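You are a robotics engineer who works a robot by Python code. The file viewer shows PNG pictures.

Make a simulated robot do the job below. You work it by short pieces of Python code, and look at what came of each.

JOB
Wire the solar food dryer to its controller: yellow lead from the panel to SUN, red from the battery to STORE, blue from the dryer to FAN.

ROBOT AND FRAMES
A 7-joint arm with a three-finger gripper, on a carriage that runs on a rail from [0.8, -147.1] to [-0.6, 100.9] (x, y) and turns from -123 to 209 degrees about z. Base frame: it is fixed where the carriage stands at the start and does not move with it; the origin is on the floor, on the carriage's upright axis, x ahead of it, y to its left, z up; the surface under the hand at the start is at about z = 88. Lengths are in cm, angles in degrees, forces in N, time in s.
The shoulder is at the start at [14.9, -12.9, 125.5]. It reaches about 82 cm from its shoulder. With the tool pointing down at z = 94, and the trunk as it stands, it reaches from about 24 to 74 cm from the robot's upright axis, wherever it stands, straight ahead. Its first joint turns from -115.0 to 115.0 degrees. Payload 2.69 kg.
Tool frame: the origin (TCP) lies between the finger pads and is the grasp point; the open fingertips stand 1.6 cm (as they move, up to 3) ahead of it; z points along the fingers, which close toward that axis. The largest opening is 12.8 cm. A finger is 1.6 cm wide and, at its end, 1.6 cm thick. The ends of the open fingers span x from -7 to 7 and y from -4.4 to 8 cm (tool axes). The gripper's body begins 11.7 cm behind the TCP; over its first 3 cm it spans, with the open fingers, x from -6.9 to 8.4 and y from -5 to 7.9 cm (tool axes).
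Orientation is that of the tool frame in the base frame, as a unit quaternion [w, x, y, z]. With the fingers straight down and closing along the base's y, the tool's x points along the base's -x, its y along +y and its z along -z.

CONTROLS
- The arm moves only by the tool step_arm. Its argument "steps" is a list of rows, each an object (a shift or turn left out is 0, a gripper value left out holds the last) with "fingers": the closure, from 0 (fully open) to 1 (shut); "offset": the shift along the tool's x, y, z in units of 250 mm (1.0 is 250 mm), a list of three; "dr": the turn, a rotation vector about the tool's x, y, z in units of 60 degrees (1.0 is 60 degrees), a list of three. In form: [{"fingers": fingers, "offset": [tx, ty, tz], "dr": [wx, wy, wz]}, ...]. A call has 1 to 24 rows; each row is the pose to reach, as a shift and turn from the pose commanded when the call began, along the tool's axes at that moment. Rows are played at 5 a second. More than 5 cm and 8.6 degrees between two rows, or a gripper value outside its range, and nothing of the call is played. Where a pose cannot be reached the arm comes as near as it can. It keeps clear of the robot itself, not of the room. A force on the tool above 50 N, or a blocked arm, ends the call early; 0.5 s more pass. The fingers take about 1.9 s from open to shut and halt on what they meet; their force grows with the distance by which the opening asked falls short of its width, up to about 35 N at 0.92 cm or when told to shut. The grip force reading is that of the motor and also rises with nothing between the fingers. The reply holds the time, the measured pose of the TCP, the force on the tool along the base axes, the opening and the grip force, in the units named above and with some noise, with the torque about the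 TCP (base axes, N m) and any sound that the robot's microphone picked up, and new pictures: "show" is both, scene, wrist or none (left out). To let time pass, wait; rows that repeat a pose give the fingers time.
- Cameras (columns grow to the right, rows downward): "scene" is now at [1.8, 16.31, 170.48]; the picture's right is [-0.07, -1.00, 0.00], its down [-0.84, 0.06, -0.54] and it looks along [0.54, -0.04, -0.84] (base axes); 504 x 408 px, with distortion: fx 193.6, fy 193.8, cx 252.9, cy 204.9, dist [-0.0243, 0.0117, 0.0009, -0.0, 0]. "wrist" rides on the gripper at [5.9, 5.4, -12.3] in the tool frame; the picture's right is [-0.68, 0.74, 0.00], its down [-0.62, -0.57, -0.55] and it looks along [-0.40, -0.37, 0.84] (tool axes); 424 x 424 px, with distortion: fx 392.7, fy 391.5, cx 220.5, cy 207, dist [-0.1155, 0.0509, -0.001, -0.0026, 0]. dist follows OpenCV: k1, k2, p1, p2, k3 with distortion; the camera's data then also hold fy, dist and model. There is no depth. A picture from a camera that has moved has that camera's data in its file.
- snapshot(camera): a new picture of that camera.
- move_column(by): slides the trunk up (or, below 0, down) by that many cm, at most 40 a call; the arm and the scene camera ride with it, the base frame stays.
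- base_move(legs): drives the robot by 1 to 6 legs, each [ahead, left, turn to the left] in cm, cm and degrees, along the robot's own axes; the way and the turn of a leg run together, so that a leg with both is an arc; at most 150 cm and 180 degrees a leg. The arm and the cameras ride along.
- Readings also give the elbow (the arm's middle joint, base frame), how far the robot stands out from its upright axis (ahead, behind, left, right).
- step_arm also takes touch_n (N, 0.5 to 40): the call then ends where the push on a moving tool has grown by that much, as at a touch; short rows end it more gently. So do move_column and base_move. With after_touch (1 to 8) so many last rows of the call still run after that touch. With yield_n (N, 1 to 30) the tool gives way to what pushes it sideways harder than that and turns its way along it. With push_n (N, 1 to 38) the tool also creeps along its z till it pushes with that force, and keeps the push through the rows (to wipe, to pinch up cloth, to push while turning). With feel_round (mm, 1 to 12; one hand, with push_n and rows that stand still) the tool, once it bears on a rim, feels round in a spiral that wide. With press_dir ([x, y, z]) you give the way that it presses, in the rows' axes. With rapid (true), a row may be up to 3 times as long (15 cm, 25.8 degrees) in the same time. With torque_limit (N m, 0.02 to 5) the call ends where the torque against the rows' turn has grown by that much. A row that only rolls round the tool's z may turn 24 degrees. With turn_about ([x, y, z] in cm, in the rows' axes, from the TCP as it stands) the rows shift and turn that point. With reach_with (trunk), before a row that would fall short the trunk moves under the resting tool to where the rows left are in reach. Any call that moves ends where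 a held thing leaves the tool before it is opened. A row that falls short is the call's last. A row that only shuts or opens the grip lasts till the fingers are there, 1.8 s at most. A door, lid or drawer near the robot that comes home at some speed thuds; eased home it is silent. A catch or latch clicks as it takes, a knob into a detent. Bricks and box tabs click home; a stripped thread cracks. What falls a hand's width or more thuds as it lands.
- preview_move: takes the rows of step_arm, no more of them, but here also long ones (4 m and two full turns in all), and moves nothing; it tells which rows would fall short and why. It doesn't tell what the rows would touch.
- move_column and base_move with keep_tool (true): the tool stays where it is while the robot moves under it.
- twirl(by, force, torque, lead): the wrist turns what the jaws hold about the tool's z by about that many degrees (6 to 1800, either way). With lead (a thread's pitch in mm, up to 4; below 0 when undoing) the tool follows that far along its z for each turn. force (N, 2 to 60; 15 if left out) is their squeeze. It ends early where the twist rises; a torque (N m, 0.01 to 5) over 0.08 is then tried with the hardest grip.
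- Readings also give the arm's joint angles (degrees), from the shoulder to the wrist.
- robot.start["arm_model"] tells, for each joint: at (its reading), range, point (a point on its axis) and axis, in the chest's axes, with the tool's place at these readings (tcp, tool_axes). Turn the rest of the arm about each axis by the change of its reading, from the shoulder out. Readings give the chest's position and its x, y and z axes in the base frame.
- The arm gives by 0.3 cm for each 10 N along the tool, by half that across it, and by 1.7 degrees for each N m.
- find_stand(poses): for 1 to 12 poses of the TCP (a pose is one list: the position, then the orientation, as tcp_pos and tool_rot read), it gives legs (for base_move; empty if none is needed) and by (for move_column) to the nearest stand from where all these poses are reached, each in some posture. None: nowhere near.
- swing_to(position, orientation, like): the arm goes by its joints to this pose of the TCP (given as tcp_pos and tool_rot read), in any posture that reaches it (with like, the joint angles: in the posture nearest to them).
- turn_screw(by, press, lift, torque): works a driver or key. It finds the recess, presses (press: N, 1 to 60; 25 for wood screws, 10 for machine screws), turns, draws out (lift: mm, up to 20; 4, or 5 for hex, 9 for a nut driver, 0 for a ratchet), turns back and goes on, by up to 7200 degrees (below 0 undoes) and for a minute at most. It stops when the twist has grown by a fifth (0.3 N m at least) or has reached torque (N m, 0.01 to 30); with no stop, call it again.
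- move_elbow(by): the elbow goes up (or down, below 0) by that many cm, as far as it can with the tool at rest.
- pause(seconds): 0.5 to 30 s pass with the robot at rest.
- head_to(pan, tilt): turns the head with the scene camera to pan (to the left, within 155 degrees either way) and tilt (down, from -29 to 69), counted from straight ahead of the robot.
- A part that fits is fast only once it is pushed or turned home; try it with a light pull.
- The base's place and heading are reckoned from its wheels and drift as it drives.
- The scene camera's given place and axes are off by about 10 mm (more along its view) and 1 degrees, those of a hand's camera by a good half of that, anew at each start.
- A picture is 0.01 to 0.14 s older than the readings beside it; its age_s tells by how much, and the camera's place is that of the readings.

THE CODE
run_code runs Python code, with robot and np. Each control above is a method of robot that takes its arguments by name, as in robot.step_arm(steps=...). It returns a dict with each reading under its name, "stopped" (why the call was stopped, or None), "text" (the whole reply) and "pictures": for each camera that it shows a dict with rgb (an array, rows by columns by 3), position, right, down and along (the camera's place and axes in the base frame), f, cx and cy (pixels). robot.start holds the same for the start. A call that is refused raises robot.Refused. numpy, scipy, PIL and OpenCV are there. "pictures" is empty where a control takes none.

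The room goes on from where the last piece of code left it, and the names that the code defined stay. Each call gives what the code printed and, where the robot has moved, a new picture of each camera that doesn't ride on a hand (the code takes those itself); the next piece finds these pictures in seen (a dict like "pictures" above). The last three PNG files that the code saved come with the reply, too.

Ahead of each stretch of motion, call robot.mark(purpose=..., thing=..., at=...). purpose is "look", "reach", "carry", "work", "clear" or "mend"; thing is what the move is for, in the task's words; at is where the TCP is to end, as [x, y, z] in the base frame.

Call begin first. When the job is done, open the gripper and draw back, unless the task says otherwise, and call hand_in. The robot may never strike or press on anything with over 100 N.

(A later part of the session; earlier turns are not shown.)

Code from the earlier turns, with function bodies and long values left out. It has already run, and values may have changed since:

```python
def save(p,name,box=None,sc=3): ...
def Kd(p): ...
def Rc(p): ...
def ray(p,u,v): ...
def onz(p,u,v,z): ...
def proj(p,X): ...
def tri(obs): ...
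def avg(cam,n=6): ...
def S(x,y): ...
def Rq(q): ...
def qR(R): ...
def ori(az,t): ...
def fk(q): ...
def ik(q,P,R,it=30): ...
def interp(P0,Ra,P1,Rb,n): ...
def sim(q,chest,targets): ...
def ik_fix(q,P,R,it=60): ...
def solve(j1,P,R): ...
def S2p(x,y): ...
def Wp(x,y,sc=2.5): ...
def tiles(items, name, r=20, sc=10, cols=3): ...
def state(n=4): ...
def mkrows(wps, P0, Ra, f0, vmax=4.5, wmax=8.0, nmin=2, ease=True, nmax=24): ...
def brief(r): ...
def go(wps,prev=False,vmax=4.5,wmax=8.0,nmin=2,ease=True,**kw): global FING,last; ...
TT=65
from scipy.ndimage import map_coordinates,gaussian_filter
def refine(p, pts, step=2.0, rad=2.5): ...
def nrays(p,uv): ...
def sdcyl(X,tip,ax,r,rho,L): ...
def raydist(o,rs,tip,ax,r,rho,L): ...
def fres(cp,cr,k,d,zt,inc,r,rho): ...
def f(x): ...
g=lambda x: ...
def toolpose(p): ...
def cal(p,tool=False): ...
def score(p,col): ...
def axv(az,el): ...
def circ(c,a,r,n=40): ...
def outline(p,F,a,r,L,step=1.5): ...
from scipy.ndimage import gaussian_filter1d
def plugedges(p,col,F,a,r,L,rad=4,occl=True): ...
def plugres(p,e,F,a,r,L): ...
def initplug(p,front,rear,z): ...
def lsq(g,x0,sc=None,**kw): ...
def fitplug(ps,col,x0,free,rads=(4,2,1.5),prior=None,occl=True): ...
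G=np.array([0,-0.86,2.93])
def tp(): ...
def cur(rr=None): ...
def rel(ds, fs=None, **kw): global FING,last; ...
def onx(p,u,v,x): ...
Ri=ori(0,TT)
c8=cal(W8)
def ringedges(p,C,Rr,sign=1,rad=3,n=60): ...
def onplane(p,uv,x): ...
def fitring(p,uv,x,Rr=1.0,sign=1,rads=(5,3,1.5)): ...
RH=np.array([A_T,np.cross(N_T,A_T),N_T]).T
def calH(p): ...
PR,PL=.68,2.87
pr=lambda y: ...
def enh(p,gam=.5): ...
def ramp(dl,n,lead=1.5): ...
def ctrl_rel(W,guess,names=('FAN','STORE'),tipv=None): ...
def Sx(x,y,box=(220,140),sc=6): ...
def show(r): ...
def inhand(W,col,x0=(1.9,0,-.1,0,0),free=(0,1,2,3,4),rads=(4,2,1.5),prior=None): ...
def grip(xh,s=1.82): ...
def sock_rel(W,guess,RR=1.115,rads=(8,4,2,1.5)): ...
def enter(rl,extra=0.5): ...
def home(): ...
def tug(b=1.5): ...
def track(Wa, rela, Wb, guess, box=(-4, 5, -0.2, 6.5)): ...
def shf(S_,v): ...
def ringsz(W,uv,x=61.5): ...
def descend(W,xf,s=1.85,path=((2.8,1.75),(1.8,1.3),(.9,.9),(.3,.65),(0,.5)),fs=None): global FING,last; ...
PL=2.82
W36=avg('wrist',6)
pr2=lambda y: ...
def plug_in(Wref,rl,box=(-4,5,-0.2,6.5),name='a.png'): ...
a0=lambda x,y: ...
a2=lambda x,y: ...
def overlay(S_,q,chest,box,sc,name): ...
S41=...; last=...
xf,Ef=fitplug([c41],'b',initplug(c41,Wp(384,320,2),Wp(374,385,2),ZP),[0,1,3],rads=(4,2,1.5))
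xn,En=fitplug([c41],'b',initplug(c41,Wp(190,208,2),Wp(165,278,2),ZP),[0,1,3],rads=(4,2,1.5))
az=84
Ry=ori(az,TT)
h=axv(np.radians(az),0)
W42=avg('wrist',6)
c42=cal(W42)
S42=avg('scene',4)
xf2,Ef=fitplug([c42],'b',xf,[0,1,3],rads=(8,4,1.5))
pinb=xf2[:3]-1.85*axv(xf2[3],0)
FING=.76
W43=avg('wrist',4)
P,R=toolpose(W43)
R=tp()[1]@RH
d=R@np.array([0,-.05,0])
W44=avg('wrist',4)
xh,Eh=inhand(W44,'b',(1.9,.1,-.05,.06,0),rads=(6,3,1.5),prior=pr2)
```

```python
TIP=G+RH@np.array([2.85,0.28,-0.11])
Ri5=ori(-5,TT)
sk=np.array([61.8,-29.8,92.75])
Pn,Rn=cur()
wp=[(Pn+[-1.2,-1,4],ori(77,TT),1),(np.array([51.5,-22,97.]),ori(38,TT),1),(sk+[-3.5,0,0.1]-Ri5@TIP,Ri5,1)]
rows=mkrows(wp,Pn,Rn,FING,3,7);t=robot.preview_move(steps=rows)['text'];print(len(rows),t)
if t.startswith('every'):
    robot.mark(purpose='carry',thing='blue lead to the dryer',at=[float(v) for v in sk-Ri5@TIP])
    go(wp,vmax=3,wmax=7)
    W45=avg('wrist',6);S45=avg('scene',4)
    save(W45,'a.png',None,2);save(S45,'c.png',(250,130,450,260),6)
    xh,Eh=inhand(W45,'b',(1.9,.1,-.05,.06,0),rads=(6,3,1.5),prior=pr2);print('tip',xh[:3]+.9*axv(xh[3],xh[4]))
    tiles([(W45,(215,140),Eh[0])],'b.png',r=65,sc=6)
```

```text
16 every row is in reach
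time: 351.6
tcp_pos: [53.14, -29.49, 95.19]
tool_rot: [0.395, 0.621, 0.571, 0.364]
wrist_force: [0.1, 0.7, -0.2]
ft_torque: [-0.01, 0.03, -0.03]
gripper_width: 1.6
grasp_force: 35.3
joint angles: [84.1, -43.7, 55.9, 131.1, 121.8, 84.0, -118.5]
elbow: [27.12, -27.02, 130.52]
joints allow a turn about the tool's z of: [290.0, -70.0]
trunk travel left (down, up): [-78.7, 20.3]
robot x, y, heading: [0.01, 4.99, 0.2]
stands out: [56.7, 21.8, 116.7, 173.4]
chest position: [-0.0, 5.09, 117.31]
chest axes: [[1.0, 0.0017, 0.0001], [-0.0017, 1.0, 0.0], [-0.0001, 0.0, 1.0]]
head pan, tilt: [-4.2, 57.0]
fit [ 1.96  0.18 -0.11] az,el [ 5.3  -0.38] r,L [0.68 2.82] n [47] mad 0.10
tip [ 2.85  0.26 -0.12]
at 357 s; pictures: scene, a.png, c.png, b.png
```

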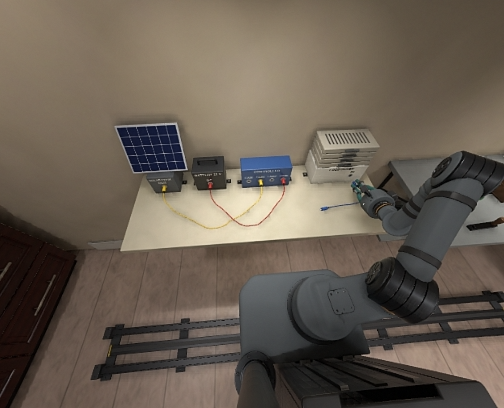

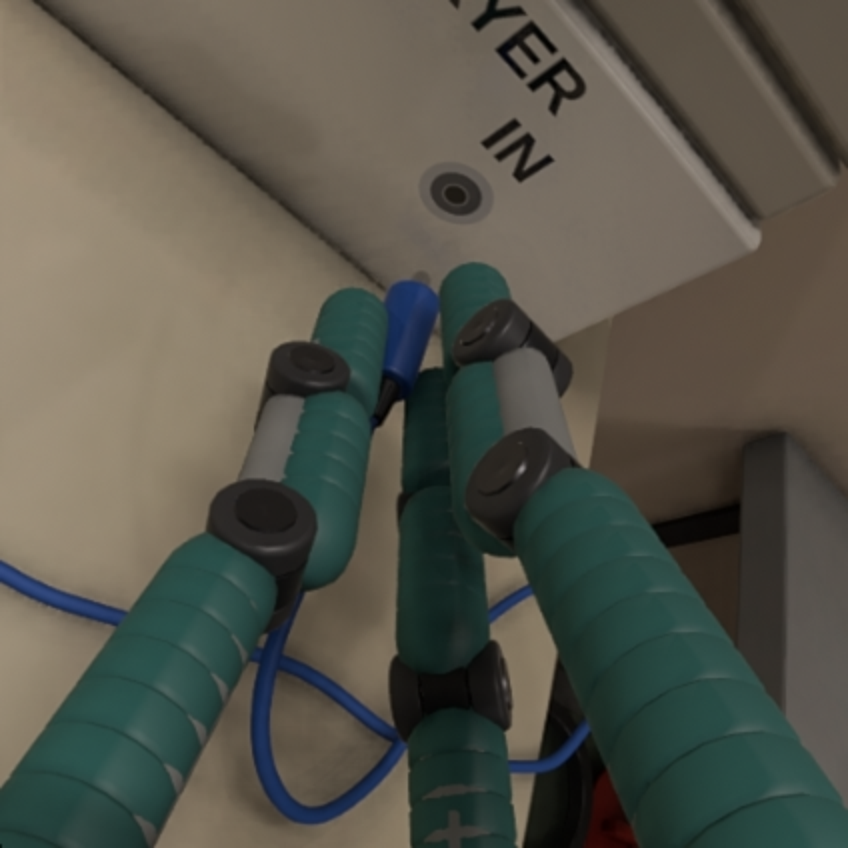

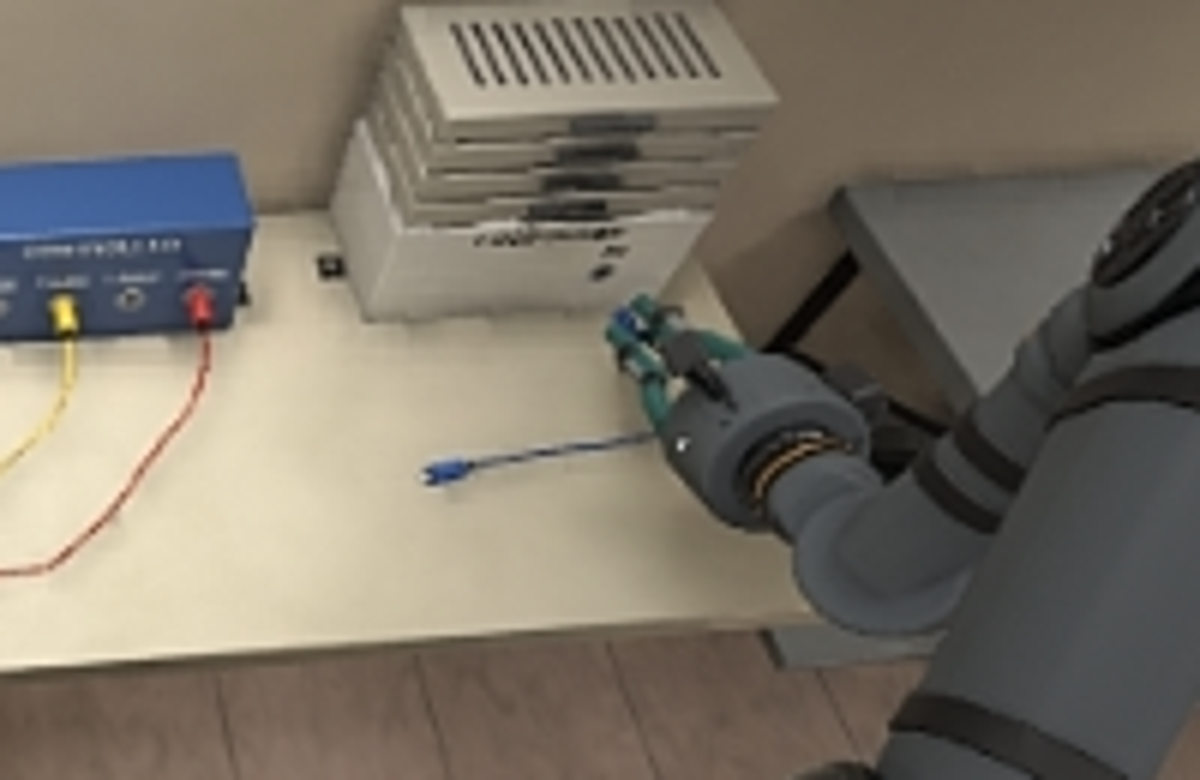

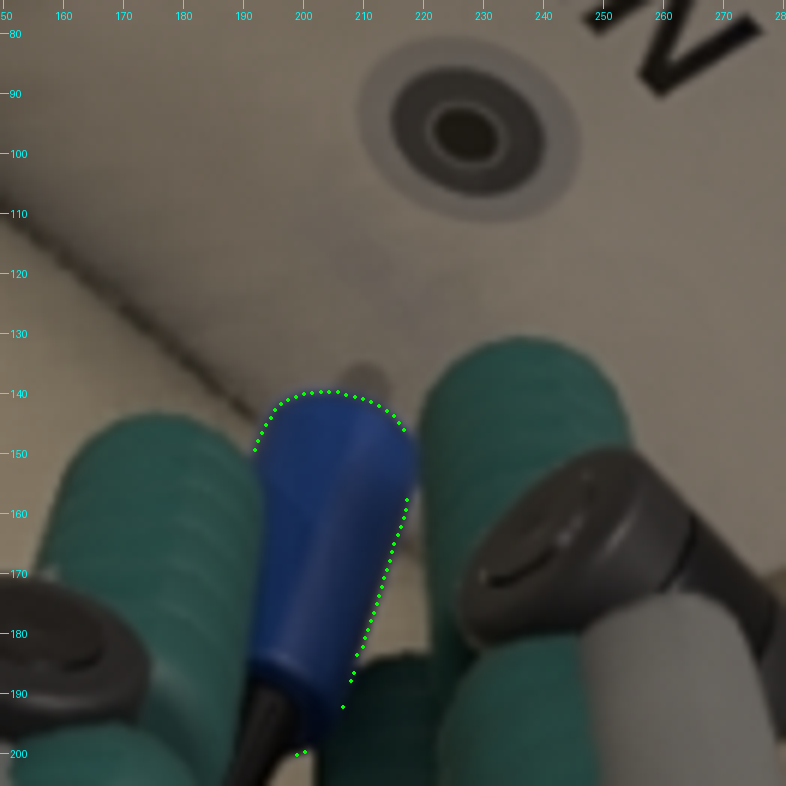

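```python
def darkline(p,a,b,n=25):
    im=p['rgb'].astype(float).sum(2);a=np.array(a);b=np.array(b);t=(b-a)/np.linalg.norm(b-a);nn=np.array([-t[1],t[0]]);k=np.arange(-4,4,.1);out=[]
    for s in np.linspace(0,1,n):
        c=a+(b-a)*s;pr_=np.mean([map_coordinates(im,[c[1]+nn[1]*k+t[1]*o,c[0]+nn[0]*k+t[0]*o],order=1) for o in (-2,-1,0,1,2)],0);out.append(c+nn*k[np.argmin(gaussian_filter1d(pr_,4))])
    return np.array(out)
def dryer_rel(W,guess,rads=(8,4,2,1.5)):
    c=cal(W);P,R=toolpose(W);tip=P+R@TIP
    C2,R2,e2,m2=fitring(c,proj(c,guess)[0],guess[0],.755,-1,rads)
    C,Rr,e,m=fitring(c,proj(c,C2)[0],guess[0],1.11,-1,(2,1.5))
    o=c['position'];Cs=o+(C2-o)*(1.11+.754)/(Rr+R2)
    print('ring',C,C2,round(Rr,3),round(R2,3),len(e),len(e2),round(m,3),round(m2,3),'plane',C2-tip,'size',Cs-tip)
    return C2,tip,list(e)+list(e2)
TIP=G+RH@np.array([2.85,0.25,-0.11])
c45=cal(W45)
C2,tip,e=dryer_rel(W45,onx(c45,227,97,61.8))
L=onplane(c45,darkline(c45,Wp(60,20,2),Wp(370,276,2)),61.8);print(L[[0,6,12,18,24]],np.polyfit(L[:,1],L[:,2],1))
hd=C2[2]-np.polyval(np.polyfit(L[:,1],L[:,2],1),C2[1])
L8=onplane(c8,darkline(c8,Wp(215,80),Wp(470,330)),61.5);print(np.polyfit(L8[:,1],L8[:,2],1));h8=92.71-L8[:,2].mean()
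c36=cal(W36);L6=onplane(c36,darkline(c36,Wp(228,147,2),Wp(355,272,2)),61.4);h36=92.78-L6[:,2].mean()
print(hd,h8,h36);o=c45['position'];print('by height',o+(C2-o)*h8/hd-tip)
tiles([(enh(W45),(220,115),e)],'b.png',r=45,sc=7)
```

```text
ring [ 61.8  -30.02  92.87] [ 61.8  -30.02  92.86] 1.109 0.756 60 60 0.005 0.001 plane [ 3.59 -0.1  -0.12] size [ 3.58 -0.1  -0.11]
[[ 61.8  -19.12  87.94]
 [ 61.8  -21.65  87.96]
 [ 61.8  -24.41  87.97]
 [ 61.8  -27.41  87.97]
 [ 61.8  -30.71  87.97]] [-0.01 87.83]
[-0.01 88.19]
4.860061656027796 4.636591617017771 4.591939645698787
by height [2.77 0.22 0.49]
at 357 s; pictures: b.png
```

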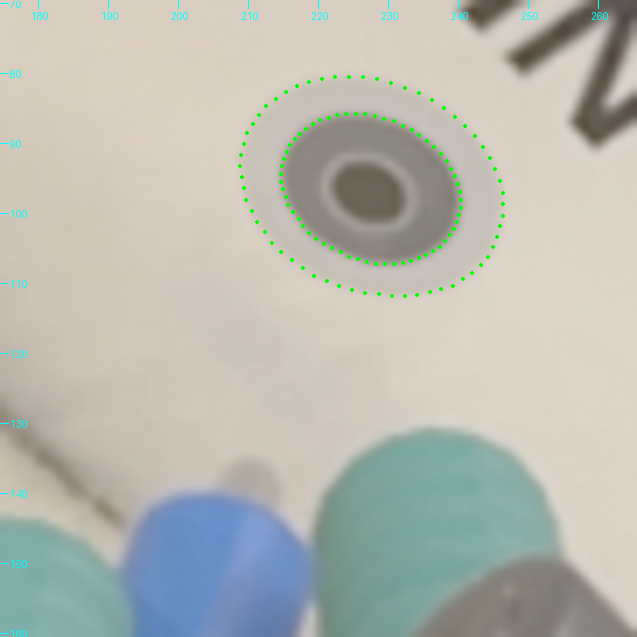

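```python
m=np.array([3.58,-.1,-.11])
robot.mark(purpose='work',thing='blue lead into the dryer socket',at=[57.6,-29.6,95.0])
rel(ramp(m-[1.2,0,0],3))
W46=avg('wrist',6)
d46=track(W45,m,W46,[1.2,0,0])
C2,tip,e=dryer_rel(W46,np.array([61.8,-30.0,92.86]),(5,2,1.5))
xh,Eh=inhand(W46,'b',(1.9,.18,-.1,.09,0),rads=(3,1.5),prior=pr2);print('tip',xh[:3]+.9*axv(xh[3],xh[4]))
tiles([(enh(W46),(215,130),e+list(proj(cal(W46),circ(tip-[.2,0,0],np.array([1.,0,0]),.25,14))))],'b.png',r=35,sc=10)
```

```text
time: 359.1
tcp_pos: [55.44, -29.66, 94.81]
tool_rot: [0.395, 0.621, 0.572, 0.363]
wrist_force: [0.5, -0.8, 0.2]
ft_torque: [-0.03, -0.01, 0.01]
gripper_width: 1.6
grasp_force: 34.8
joint angles: [80.7, -41.9, 56.5, 127.6, 123.7, 81.1, -115.6]
socket-tip [ 1.07 -0.02  0.15] res 0.20 27211
ring [ 61.8  -29.87  92.82] [ 61.8  -29.87  92.82] 1.106 0.751 40 57 0.006 0.006 plane [ 1.09 -0.03  0.14] size [ 1.15 -0.05  0.09]
fit [ 1.97  0.16 -0.14] az,el [ 4.77 -1.1 ] r,L [0.68 2.82] n [47] mad 0.10
tip [ 2.87  0.24 -0.16]
at 362 s; pictures: scene, b.png
```

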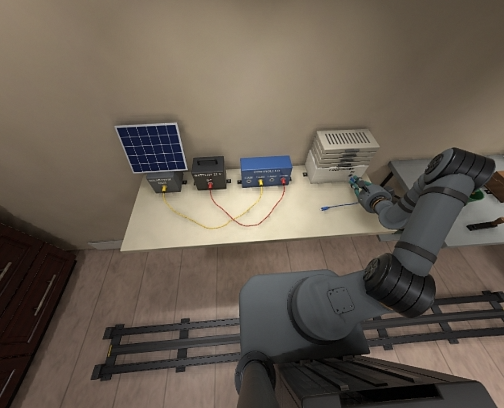

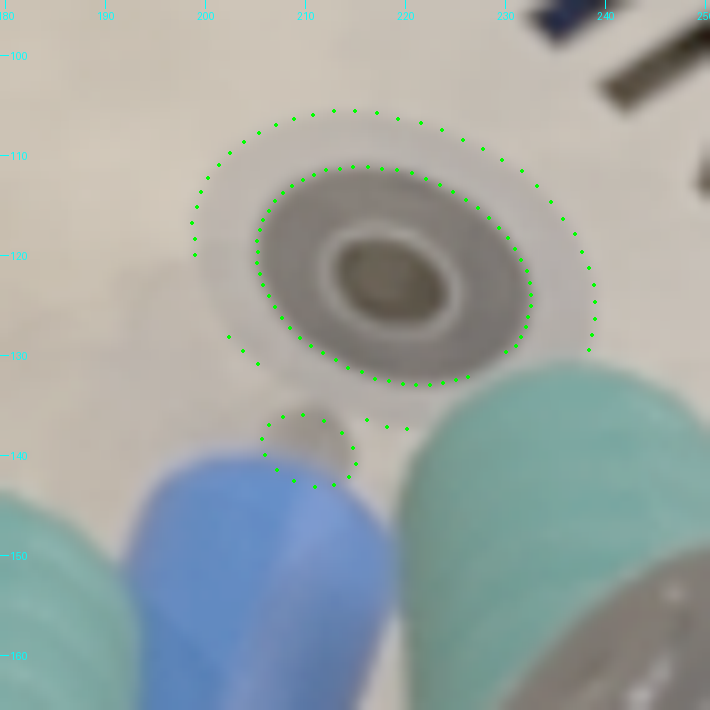

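```python
def home(): return rel([[0,0,0]]*8,push_n=22,press_dir=[float(v) for v in tp()[1].T@np.array([1.,0,0])])
def plug_in(Wref,rl,box=(-4,5,-0.2,6.5),name='a.png'):
    r_=enter(rl,.42)
    W=avg('wrist',3);d=track(Wref,rl,W,[-.2,0,0],box)
    if d[0]<-.11 and np.hypot(d[1],d[2])<.13:
        r_=home()
        W=avg('wrist',3);d=track(Wref,rl,W,[-.8,0,0],box)
        if 'snap' in r_['text'] and d[0]<-.7:
            tug(1.5);W=avg('wrist',3);track(Wref,rl,W,d,box)
    save(W,name,(120,80,300,260),5);return W
W47=plug_in(W46,[1.11,-.03,.11])
S47=avg('scene',6);save(S47,'c.png',(250,130,450,260),6);save(W47,'b.png',None,2)
```

```text
time: 366.9
tcp_pos: [56.78, -29.72, 95.04]
tool_rot: [0.394, 0.621, 0.572, 0.363]
wrist_force: [-4.0, 0.3, 0.0]
mean force: [-4.17, 0.89, 0.77]
ft_torque: [-0.03, 0.07, 0.02]
gripper_width: 1.6
grasp_force: 34.9
joint angles: [78.6, -40.7, 56.2, 125.9, 125.0, 78.8, -113.5]
socket-tip [-0.25 -0.02 -0.01] res 0.23 25580
time: 373.0
tcp_pos: [57.56, -29.71, 95.05]
tool_rot: [0.389, 0.623, 0.575, 0.361]
wrist_force: [-21.1, 2.6, 2.7]
mean force: [-14.42, 2.02, 1.87]
ft_torque: [0.06, 0.33, 0.14]
gripper_width: 1.6
grasp_force: 34.9
joint angles: [76.8, -39.3, 55.9, 124.5, 125.8, 75.8, -111.2]
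heard: snap
socket-tip [-0.95 -0.03  0.04] res 0.34 23563
time: 378.5
tcp_pos: [57.42, -29.53, 95.12]
tool_rot: [0.395, 0.62, 0.572, 0.365]
wrist_force: [3.9, -0.9, 0.0]
mean force: [3.58, -0.12, -0.4]
ft_torque: [0.0, -0.06, 0.01]
gripper_width: 1.6
grasp_force: 34.7
joint angles: [77.7, -40.2, 56.6, 125.2, 125.2, 78.8, -113.4]
socket-tip [-0.93 -0.04  0.01] res 0.33 23654
at 385 s; pictures: scene, a.png, c.png, b.png
```

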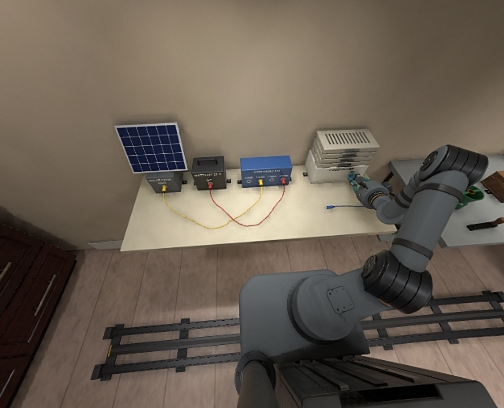

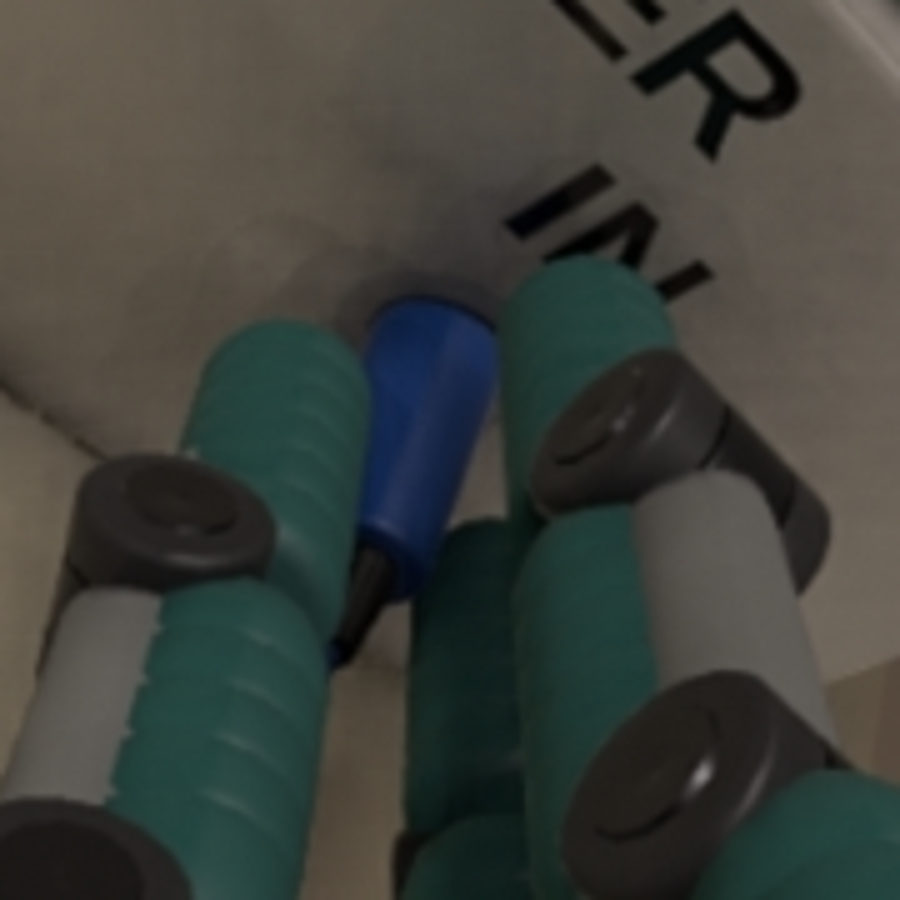

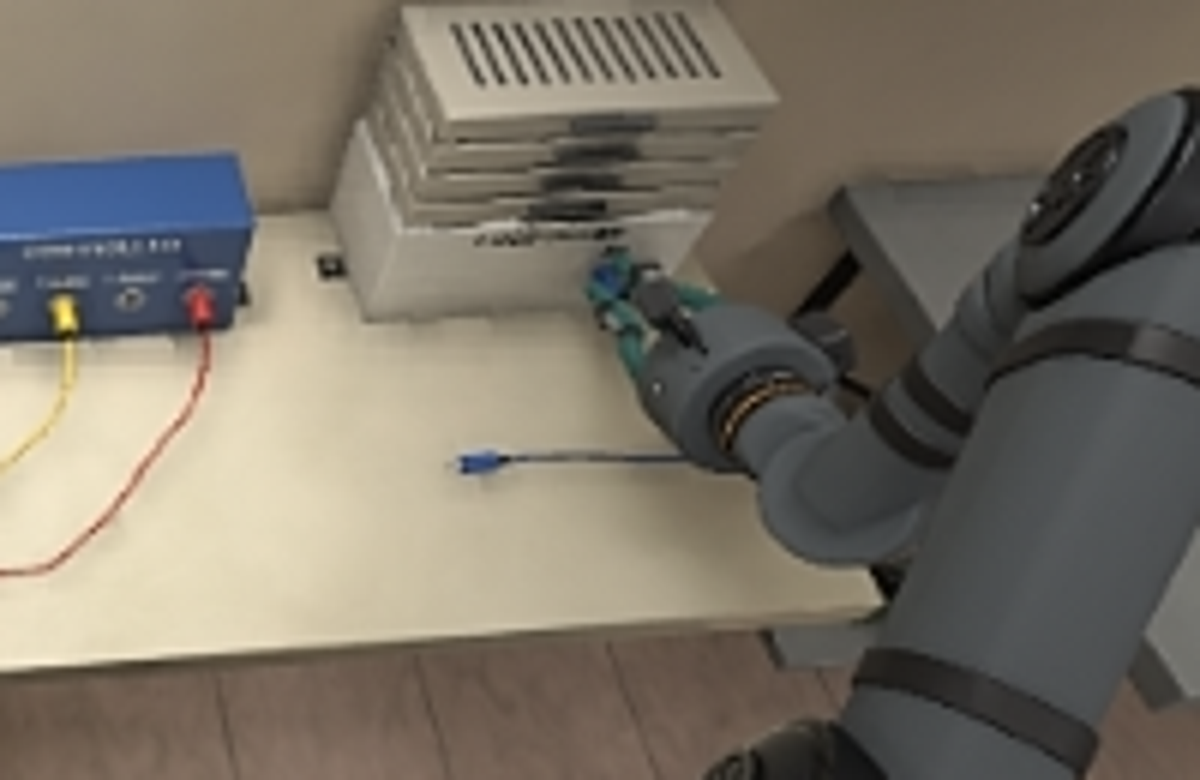

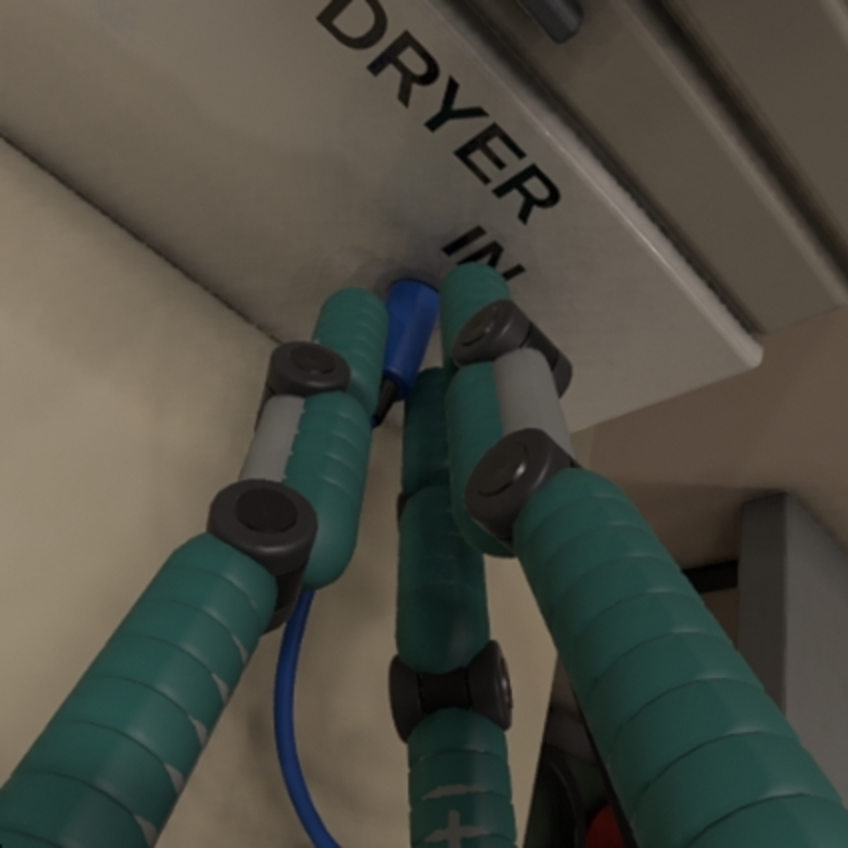

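```python
B=(250,130)
off=xn[:3]-1.41*axv(xn[3],0)-onz(S41,*Sx(1052,446,(110,120),5),86.9);print(off)
cn=onz(S47,*Sx(481,462,B),86.9)+off
A=onz(S47,*Sx(540,458,B),86.9);C=onz(S47,*Sx(452,465,B),86.9);az=np.degrees(np.arctan2(*(C-A)[1::-1]));print(cn,az)
Ry=ori(az,TT);h=axv(np.radians(az),0);pin=cn+(1.41-1.85)*h
hov=pin-3.8*h+[0,0,2.3]-Ry@G
Pn,Rn=cur()
wp=[(Pn+[0.2,0,0],Rn,0.8),(Pn+[-2.5,0.2,2.5],Rn,.8),(hov+[1,-2,4.5],ori(az-17,TT),.8),(hov,Ry,.8)]
rows=mkrows(wp,Pn,Rn,FING,3.5,8);t=robot.preview_move(steps=rows)['text'];print(len(rows),t)
if t.startswith('every'):
    robot.mark(purpose='reach',thing='blue lead, second plug',at=[float(v) for v in pin-Ry@G])
    go(wp,vmax=3.5)
    W48=avg('wrist',6);c48=cal(W48);S48=avg('scene',4)
    save(W48,'a.png',None,2);save(S48,'c.png',(250,130,450,260),6)
    xf,Ef=fitplug([c48],'b',[*(cn+1.41*h),np.radians(az),0,PR,PL],[0,1,3],rads=(14,8,3,1.5))
    tiles([(c48,proj(c48,cn)[0],Ef[0])],'b.png',r=40,sc=7)
```

```text
[ 1.3  -0.46  1.8 ]
[ 47.26 -16.82  88.7 ] 91.21491053358037
22 would fall short: row 21, 22 (row 21: joint 6 at its end (1 is at the shoulder); short by 1.1 cm and 3.0 degrees; no clear posture reaches the last pose from here; it does with the tool turned by [-15.0, 0.0, 0.0] degrees about the base axes; with reach_with the robot looks for a place from which the rows are in reach)
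at 388 s; pictures: scene
```

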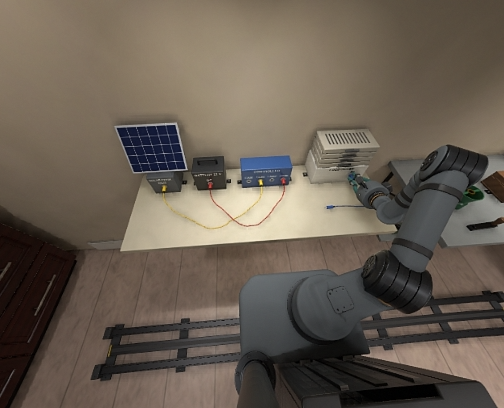

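```python
lft=np.cross([0,0,1.],h)
az=89.5;Ry=ori(az,TT)
hov=pin-2.0*h+.7*lft+[0,0,2.0]-Ry@G
wp=[(Pn+[0.2,0,0],Rn,0.8),(Pn+[-2.5,0.2,2.5],Rn,.8),(hov+[1,-1.5,4.5],ori(az-20,TT),.8),(hov,Ry,.8)]
rows=mkrows(wp,Pn,Rn,FING,3.5,8);t=robot.preview_move(steps=rows)['text'];print(len(rows),t)
q=sim(last['joint angles'],np.array(last['chest position']),[(w[0],w[1]) for w in wp[1:]]+[(pin-ori(91.2,TT)@G,ori(91.2,TT))])
wp2=wp[:-1]+[(hov,Ry,.8),(pin-ori(92,TT)@G,ori(92,TT),.8)]
rows2=mkrows(wp2,Pn,Rn,FING,4.5,8,nmax=30);print(len(rows2),robot.preview_move(steps=rows2[-24:])['text'])
```

```text
22 every row is in reach
[ 54.94 -29.37  97.57] [  80.  -41.   51.  132.  124.   79. -114.] err 0.00 elbow [ 28. -26. 133.] wr [ 30. -27. 109.]
[ 47.6  -23.07  97.22] [ 79. -28.  71.  65.  15. 111. -89.] err 0.00 elbow [ 27. -32. 123.] wr [ 39. -47. 109.]
[ 46.6  -21.57  92.72] [  62.  -13.   91.   30.  -18.  145. -111.] err 0.01 elbow [ 32. -30. 114.] wr [ 46. -47. 105.]
[ 47.32 -19.55  90.72] [  61.  -14.   93.   30.  -14.  141. -108.] err 0.00 elbow [ 33. -29. 112.] wr [ 48. -45. 103.]
23 every row is in reach
at 391 s; pictures: scene
```

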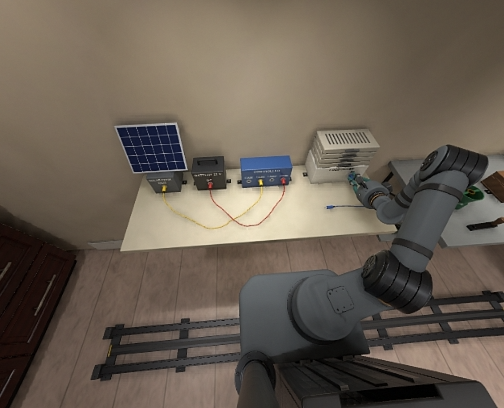

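```python
robot.mark(purpose='reach',thing='blue lead, second plug',at=[float(v) for v in pin-Ry@G])
go(wp,vmax=3.5)
W48=avg('wrist',6);c48=cal(W48);S48=avg('scene',4)
save(W48,'a.png',None,2);save(S48,'c.png',(250,130,450,260),6)
xf,Ef=fitplug([c48],'b',[*(cn+1.41*h),np.radians(91),0,PR,PL],[0,1,3],rads=(14,8,3,1.5))
_=fitplug([c48],'b',xf,[0,1,3,5,6],rads=(1.5,))
tiles([(c48,proj(c48,cn)[0],Ef[0])],'b.png',r=40,sc=7)
P,R=toolpose(W48);print(P+R@G)
```

```text
time: 397.0
tcp_pos: [46.51, -21.68, 92.54]
tool_rot: [0.004, 0.006, 0.843, 0.537]
wrist_force: [0.4, -0.3, -0.3]
ft_torque: [0.03, 0.02, 0.01]
gripper_width: 2.48
grasp_force: 0.1
joint angles: [62.0, -12.4, 90.5, 30.6, -17.8, 145.1, -110.5]
elbow: [31.92, -30.51, 113.32]
joints allow a turn about the tool's z of: [300.0, -60.0]
trunk travel left (down, up): [-78.7, 20.3]
robot x, y, heading: [0.01, 4.99, 0.2]
stands out: [53.3, 21.8, 116.7, 173.4]
chest position: [0.05, 5.18, 117.41]
chest axes: [[1.0, 0.0018, -0.0005], [-0.0018, 1.0, 0.0], [0.0005, 0.0, 1.0]]
head pan, tilt: [-4.2, 57.0]
fit [ 46.98 -15.18  88.7 ] az,el [94.44  0.  ] r,L [0.68 2.82] n [62] mad 0.11
fit [ 46.98 -15.18  88.7 ] az,el [94.66  0.  ] r,L [0.68 2.81] n [62] mad 0.11
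[ 46.66 -19.38  90.64]
at 397 s; pictures: scene, a.png, c.png, b.png
```

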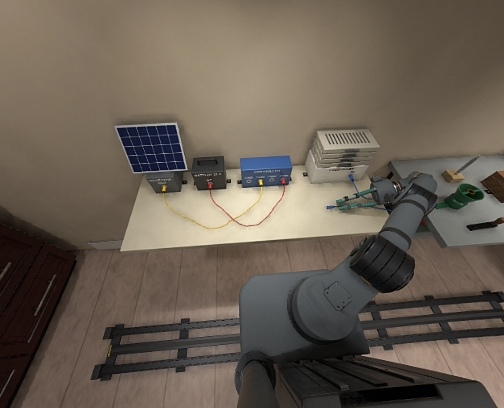

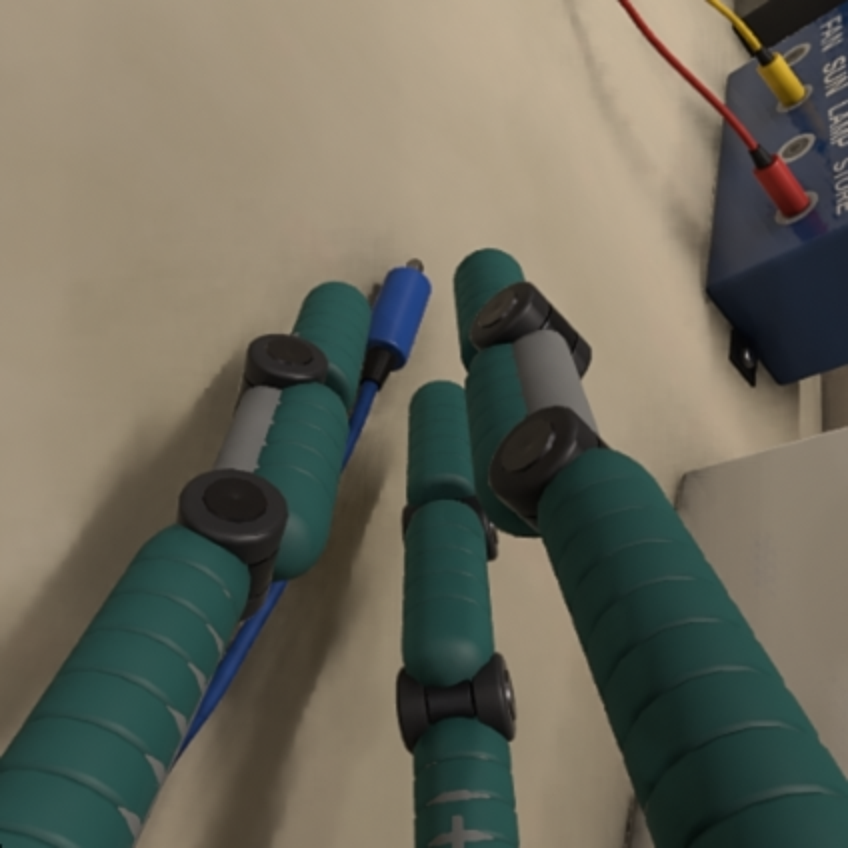

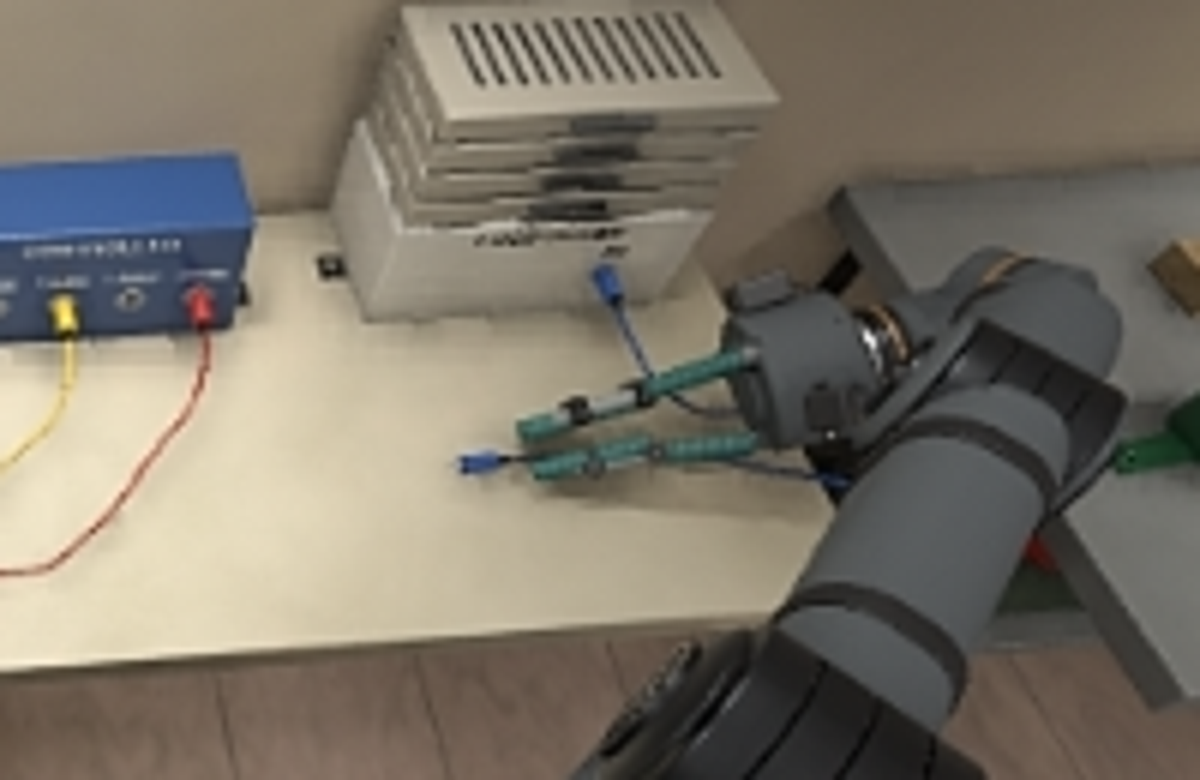

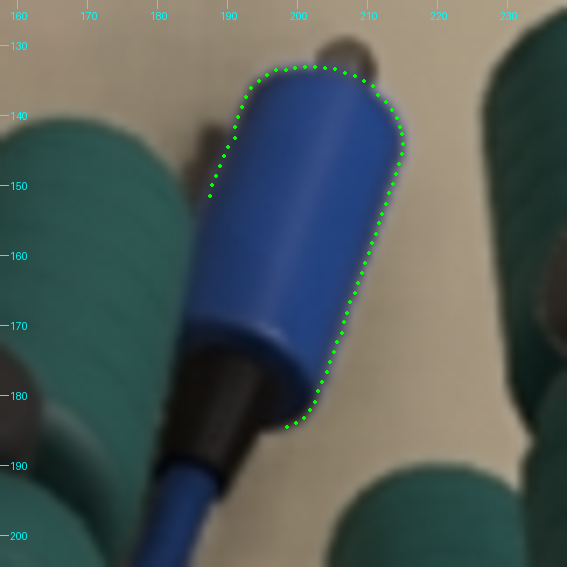

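```python
pinb=xf[:3]-1.85*axv(xf[3],0);Rg=ori(93,TT);h=axv(np.radians(93),0)
Pn,Rn=cur()
t=robot.preview_move(steps=mkrows([(pinb-1.2*h+[0,0,1.3]-Rg@G,Rg,.8),(pinb+[0,0,-.3]-Rg@G,Rg,.8)],Pn,Rn,FING,1))['text'];print(t)
if t.startswith('every'):
    descend(W48,[*(pinb+1.85*h),np.radians(93)],path=((1.6,1.55),(.9,1.1),(.3,.72),(0,.5)))
    W49=avg('wrist',4);P,R=toolpose(W49);print(P+R@G)
    xh,Eh=inhand(W49,'b',(1.85,0,-.2,0,0),(0,1,3),(6,3,1.5),lambda y:np.zeros(0))
    save(W49,'a.png',(120,100,300,280),4)
    xh[1]-=xh[0]*np.tan(xh[3])
    if last['stopped'] and 88.6<(P+R@G)[2]<89.15 and abs(xh[0]-1.85)<.5 and abs(xh[1])<.3:
        grip(xh,1.85)
        W50=avg('wrist',4);xh,Eh=inhand(W50,'b',prior=pr2);save(W50,'b.png',(120,100,300,280),4)
```

```text
every row is in reach
time: 400.0
tcp_pos: [46.99, -19.2, 90.85]
tool_rot: [-0.015, -0.025, 0.843, 0.538]
wrist_force: [-1.0, 0.2, 0.2]
ft_torque: [0.05, -0.01, 0.02]
gripper_width: 2.48
grasp_force: 0.0
joint angles: [59.0, -12.4, 93.1, 29.4, -18.4, 144.3, -111.5]
stopped in row 10: the force on the tool changed by as much as was asked; the commanded pose now lies on the row's line, as far along as the tool got
[ 47.11 -17.01  88.88]
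fit [ 1.79 -0.12 -0.2 ] az,el [1. 0.] r,L [0.68 2.82] n [69] mad 0.12
time: 411.3
tcp_pos: [47.08, -19.33, 90.69]
tool_rot: [-0.016, -0.024, 0.842, 0.538]
wrist_force: [0.0, 0.6, -0.3]
mean force: [0.0, -0.06, -0.09]
ft_torque: [-0.02, 0.01, 0.02]
gripper_width: 1.67
grasp_force: 35.4
joint angles: [57.4, -10.2, 94.3, 27.2, -20.4, 146.7, -113.1]
fit [ 1.91  0.05 -0.06] az,el [ 1.42 -0.5 ] r,L [0.68 2.82] n [43] mad 0.10
at 414 s; pictures: scene, a.png, b.png
```

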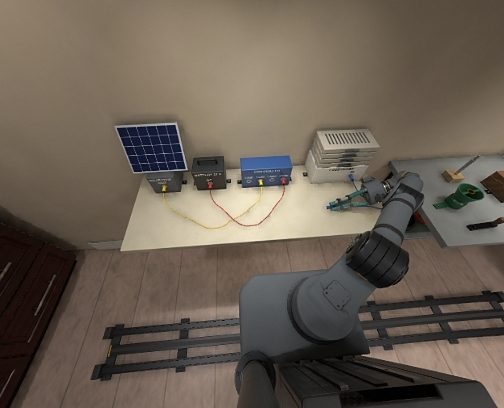

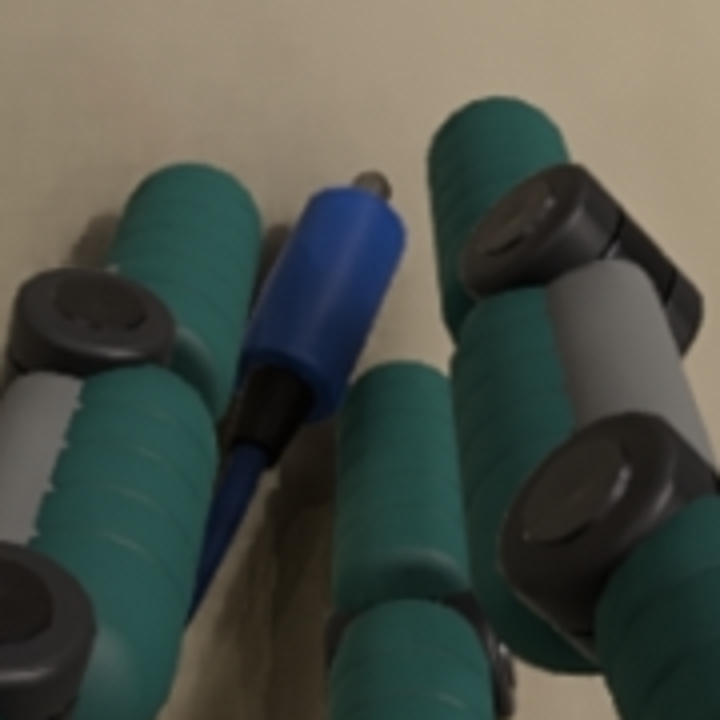

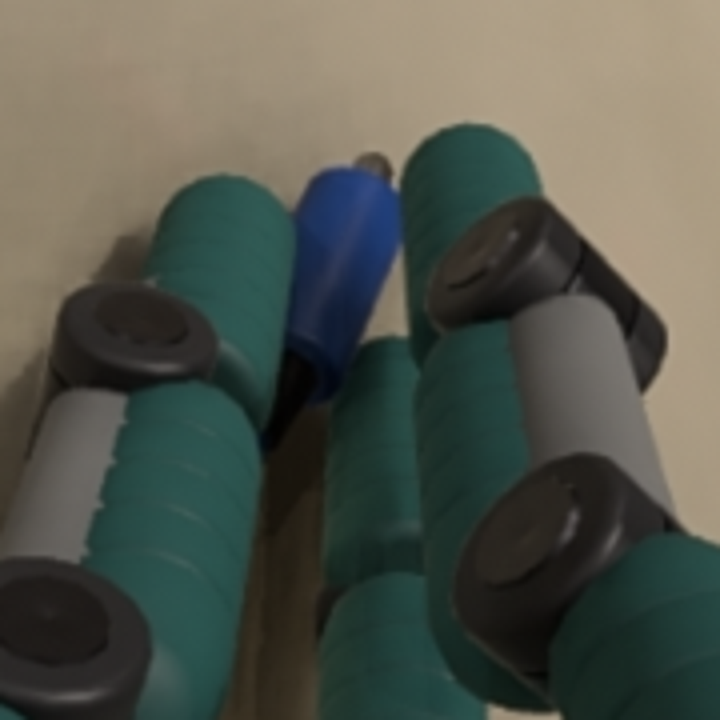

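```python
TIP=G+RH@np.array([2.81,0.04,-0.07])
sk=np.array([61.55,19.2,92.78])
Pn,Rn=cur()
wp=[(Pn+[0,0.3,3],ori(88,TT),1),(np.array([48.5,-21,98.5]),ori(55,TT),1)]
rows=mkrows(wp,Pn,Rn,FING,3,7);t=robot.preview_move(steps=rows)['text'];print(len(rows),t)
if t.startswith('every'):
    robot.mark(purpose='carry',thing='blue lead to FAN',at=[float(v) for v in sk-Ri@TIP])
    go(wp,vmax=3,wmax=7)
    if last['stopped'] is None:
        last=robot.base_move(legs=[[-0.2,40.5,0]],touch_n=4);print(last['text'])
    W51=avg('wrist',4);S51=avg('scene',4)
    save(W51,'a.png',None,2);save(S51,'c.png',(200,120,480,270),5)
```

```text
7 every row is in reach
time: 419.0
tcp_pos: [48.61, -20.99, 98.38]
tool_rot: [0.161, 0.254, 0.805, 0.511]
wrist_force: [-0.5, 0.6, -0.5]
ft_torque: [0.0, 0.01, 0.04]
gripper_width: 1.67
grasp_force: 35.3
joint angles: [91.9, -44.1, 61.4, 86.3, 39.5, 89.7, -83.8]
elbow: [23.44, -30.46, 128.39]
joints allow a turn about the tool's z of: [260.0, -90.0]
trunk travel left (down, up): [-79.0, 20.0]
robot x, y, heading: [0.01, 4.99, 0.2]
stands out: [52.0, 21.8, 116.7, 173.4]
chest position: [0.09, 5.11, 117.34]
chest axes: [[1.0, 0.0018, -0.0002], [-0.0018, 1.0, 0.0], [0.0002, 0.0, 1.0]]
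head pan, tilt: [-4.2, 57.0]
time: 434.1
tcp_pos: [48.14, 18.8, 98.38]
tool_rot: [0.164, 0.256, 0.804, 0.511]
wrist_force: [0.7, -0.4, 0.5]
ft_torque: [0.0, -0.02, 0.01]
gripper_width: 1.67
grasp_force: 35.1
joint angles: [91.8, -44.1, 61.4, 86.2, 39.5, 89.8, -83.9]
elbow: [22.87, 9.57, 128.1]
trunk travel left (down, up): [-79.2, 19.8]
robot x, y, heading: [-0.19, 45.28, -0.3]
stands out: [52.0, 21.8, 76.6, 213.6]
chest position: [-0.25, 45.37, 117.41]
chest axes: [[1.0, -0.0042, 0.0], [0.0042, 1.0, 0.0004], [0.0, -0.0004, 1.0]]
head pan, tilt: [-4.2, 57.0]
at 439 s; pictures: scene, a.png, c.png
```

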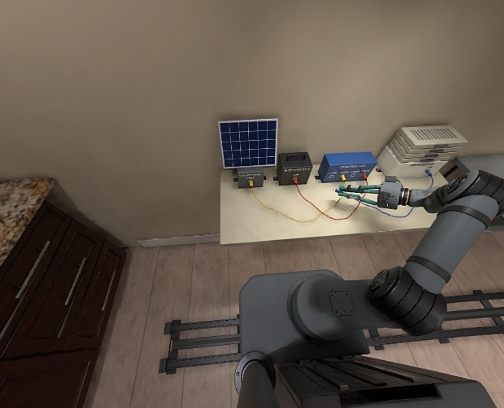

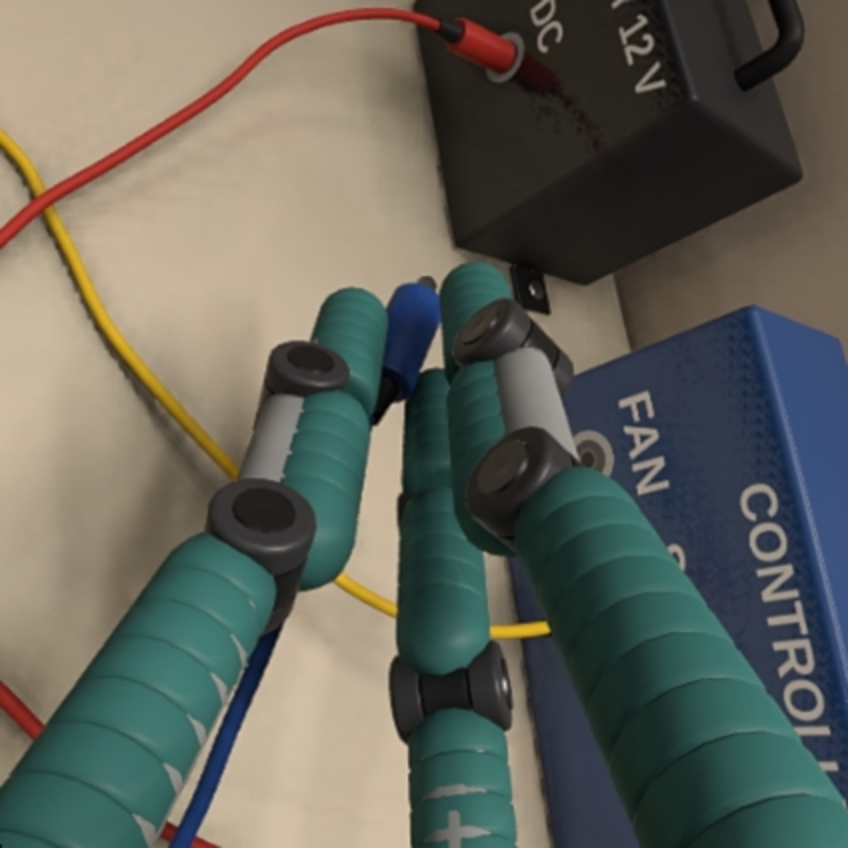

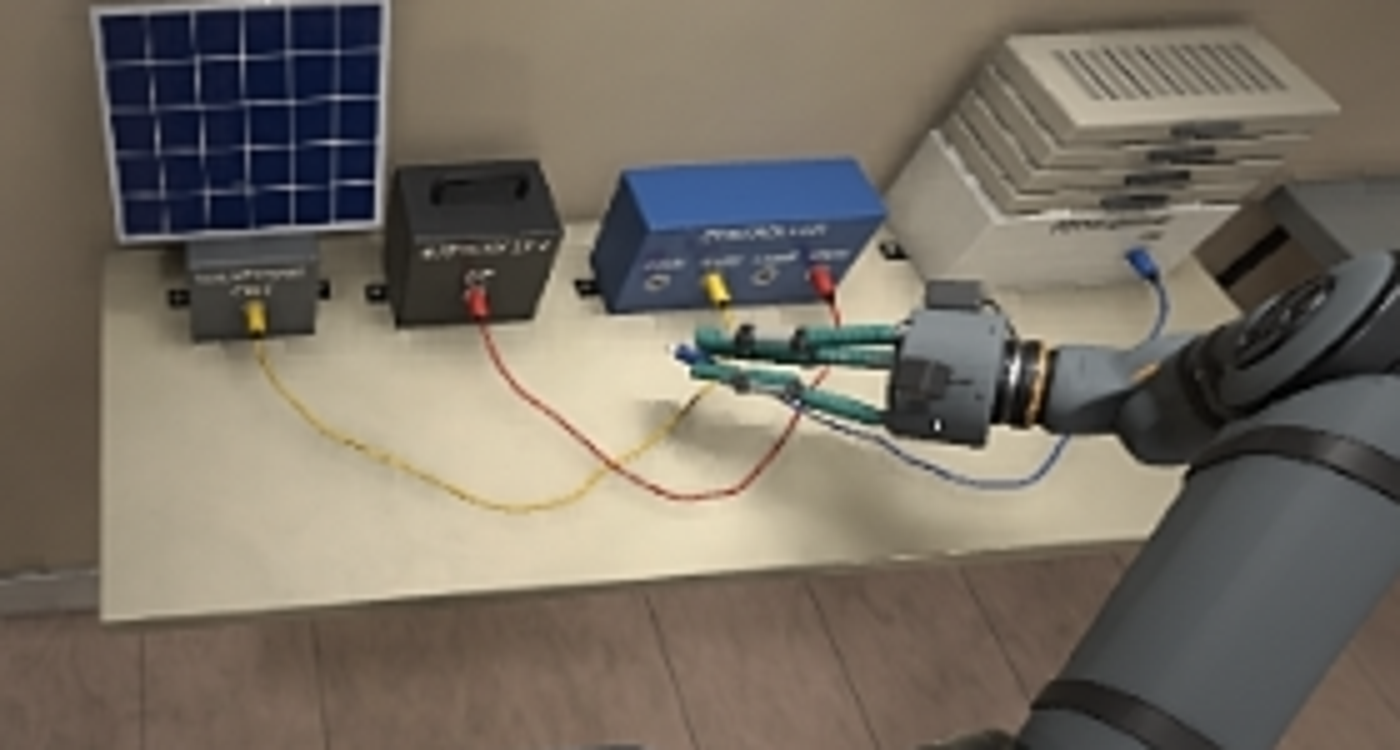

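```python
print(onx(cal(W51),*Wp(592,454,2),61.5))
Ri1=ori(-1,TT)
Pn,Rn=cur()
wp=[(sk+[-3.1,0,0.05]-Ri1@TIP,Ri1,1)]
rows=mkrows(wp,Pn,Rn,FING,3,7);t=robot.preview_move(steps=rows)['text'];print(len(rows),t)
if t.startswith('every'):
    go(wp,vmax=3,wmax=7)
    W52=avg('wrist',6);S52=avg('scene',4)
    save(W52,'a.png',None,2);save(S52,'c.png',(200,120,480,270),5)
    xh,Eh=inhand(W52,'b',prior=pr2);print('tip',xh[:3]+.9*axv(xh[3],xh[4]))
    xh,Eh=inhand(W51,'b',prior=pr2);print('tip',xh[:3]+.9*axv(xh[3],xh[4]))
    a,b,e=sock_rel(W52,sk)
    tiles([(enh(W52),(215,140),e)],'b.png',r=65,sc=6)
```

```text
[61.5  19.37 93.12]
9 every row is in reach
time: 444.4
tcp_pos: [53.32, 19.29, 94.95]
tool_rot: [0.383, 0.601, 0.593, 0.375]
wrist_force: [0.1, -0.4, -0.6]
ft_torque: [0.04, -0.02, -0.02]
gripper_width: 1.67
grasp_force: 35.0
joint angles: [93.2, -70.2, 56.6, 133.7, 133.1, 88.6, -120.2]
elbow: [28.44, 19.54, 130.31]
joints allow a turn about the tool's z of: [310.0, -60.0]
trunk travel left (down, up): [-79.2, 19.8]
robot x, y, heading: [-0.19, 45.29, -0.3]
stands out: [57.3, 21.9, 76.6, 213.6]
chest position: [-0.27, 45.31, 117.63]
chest axes: [[1.0, -0.0042, 0.0001], [0.0042, 1.0, -0.0001], [-0.0001, 0.0001, 1.0]]
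head pan, tilt: [-4.2, 57.0]
fit [1.93 0.02 0.03] az,el [0.53 2.74] r,L [0.68 2.82] n [42] mad 0.27
tip [2.83 0.03 0.08]
fit [ 1.91  0.06 -0.03] az,el [1.75 0.43] r,L [0.68 2.82] n [44] mad 0.10
tip [ 2.81  0.09 -0.02]
ring [61.55 19.04 92.63] 1.123 0.752 60 60 0.006 rel by plane [ 3.17 -0.04 -0.13] rel by size [ 3.11 -0.02 -0.08]
at 450 s; pictures: scene, a.png, c.png, b.png
```

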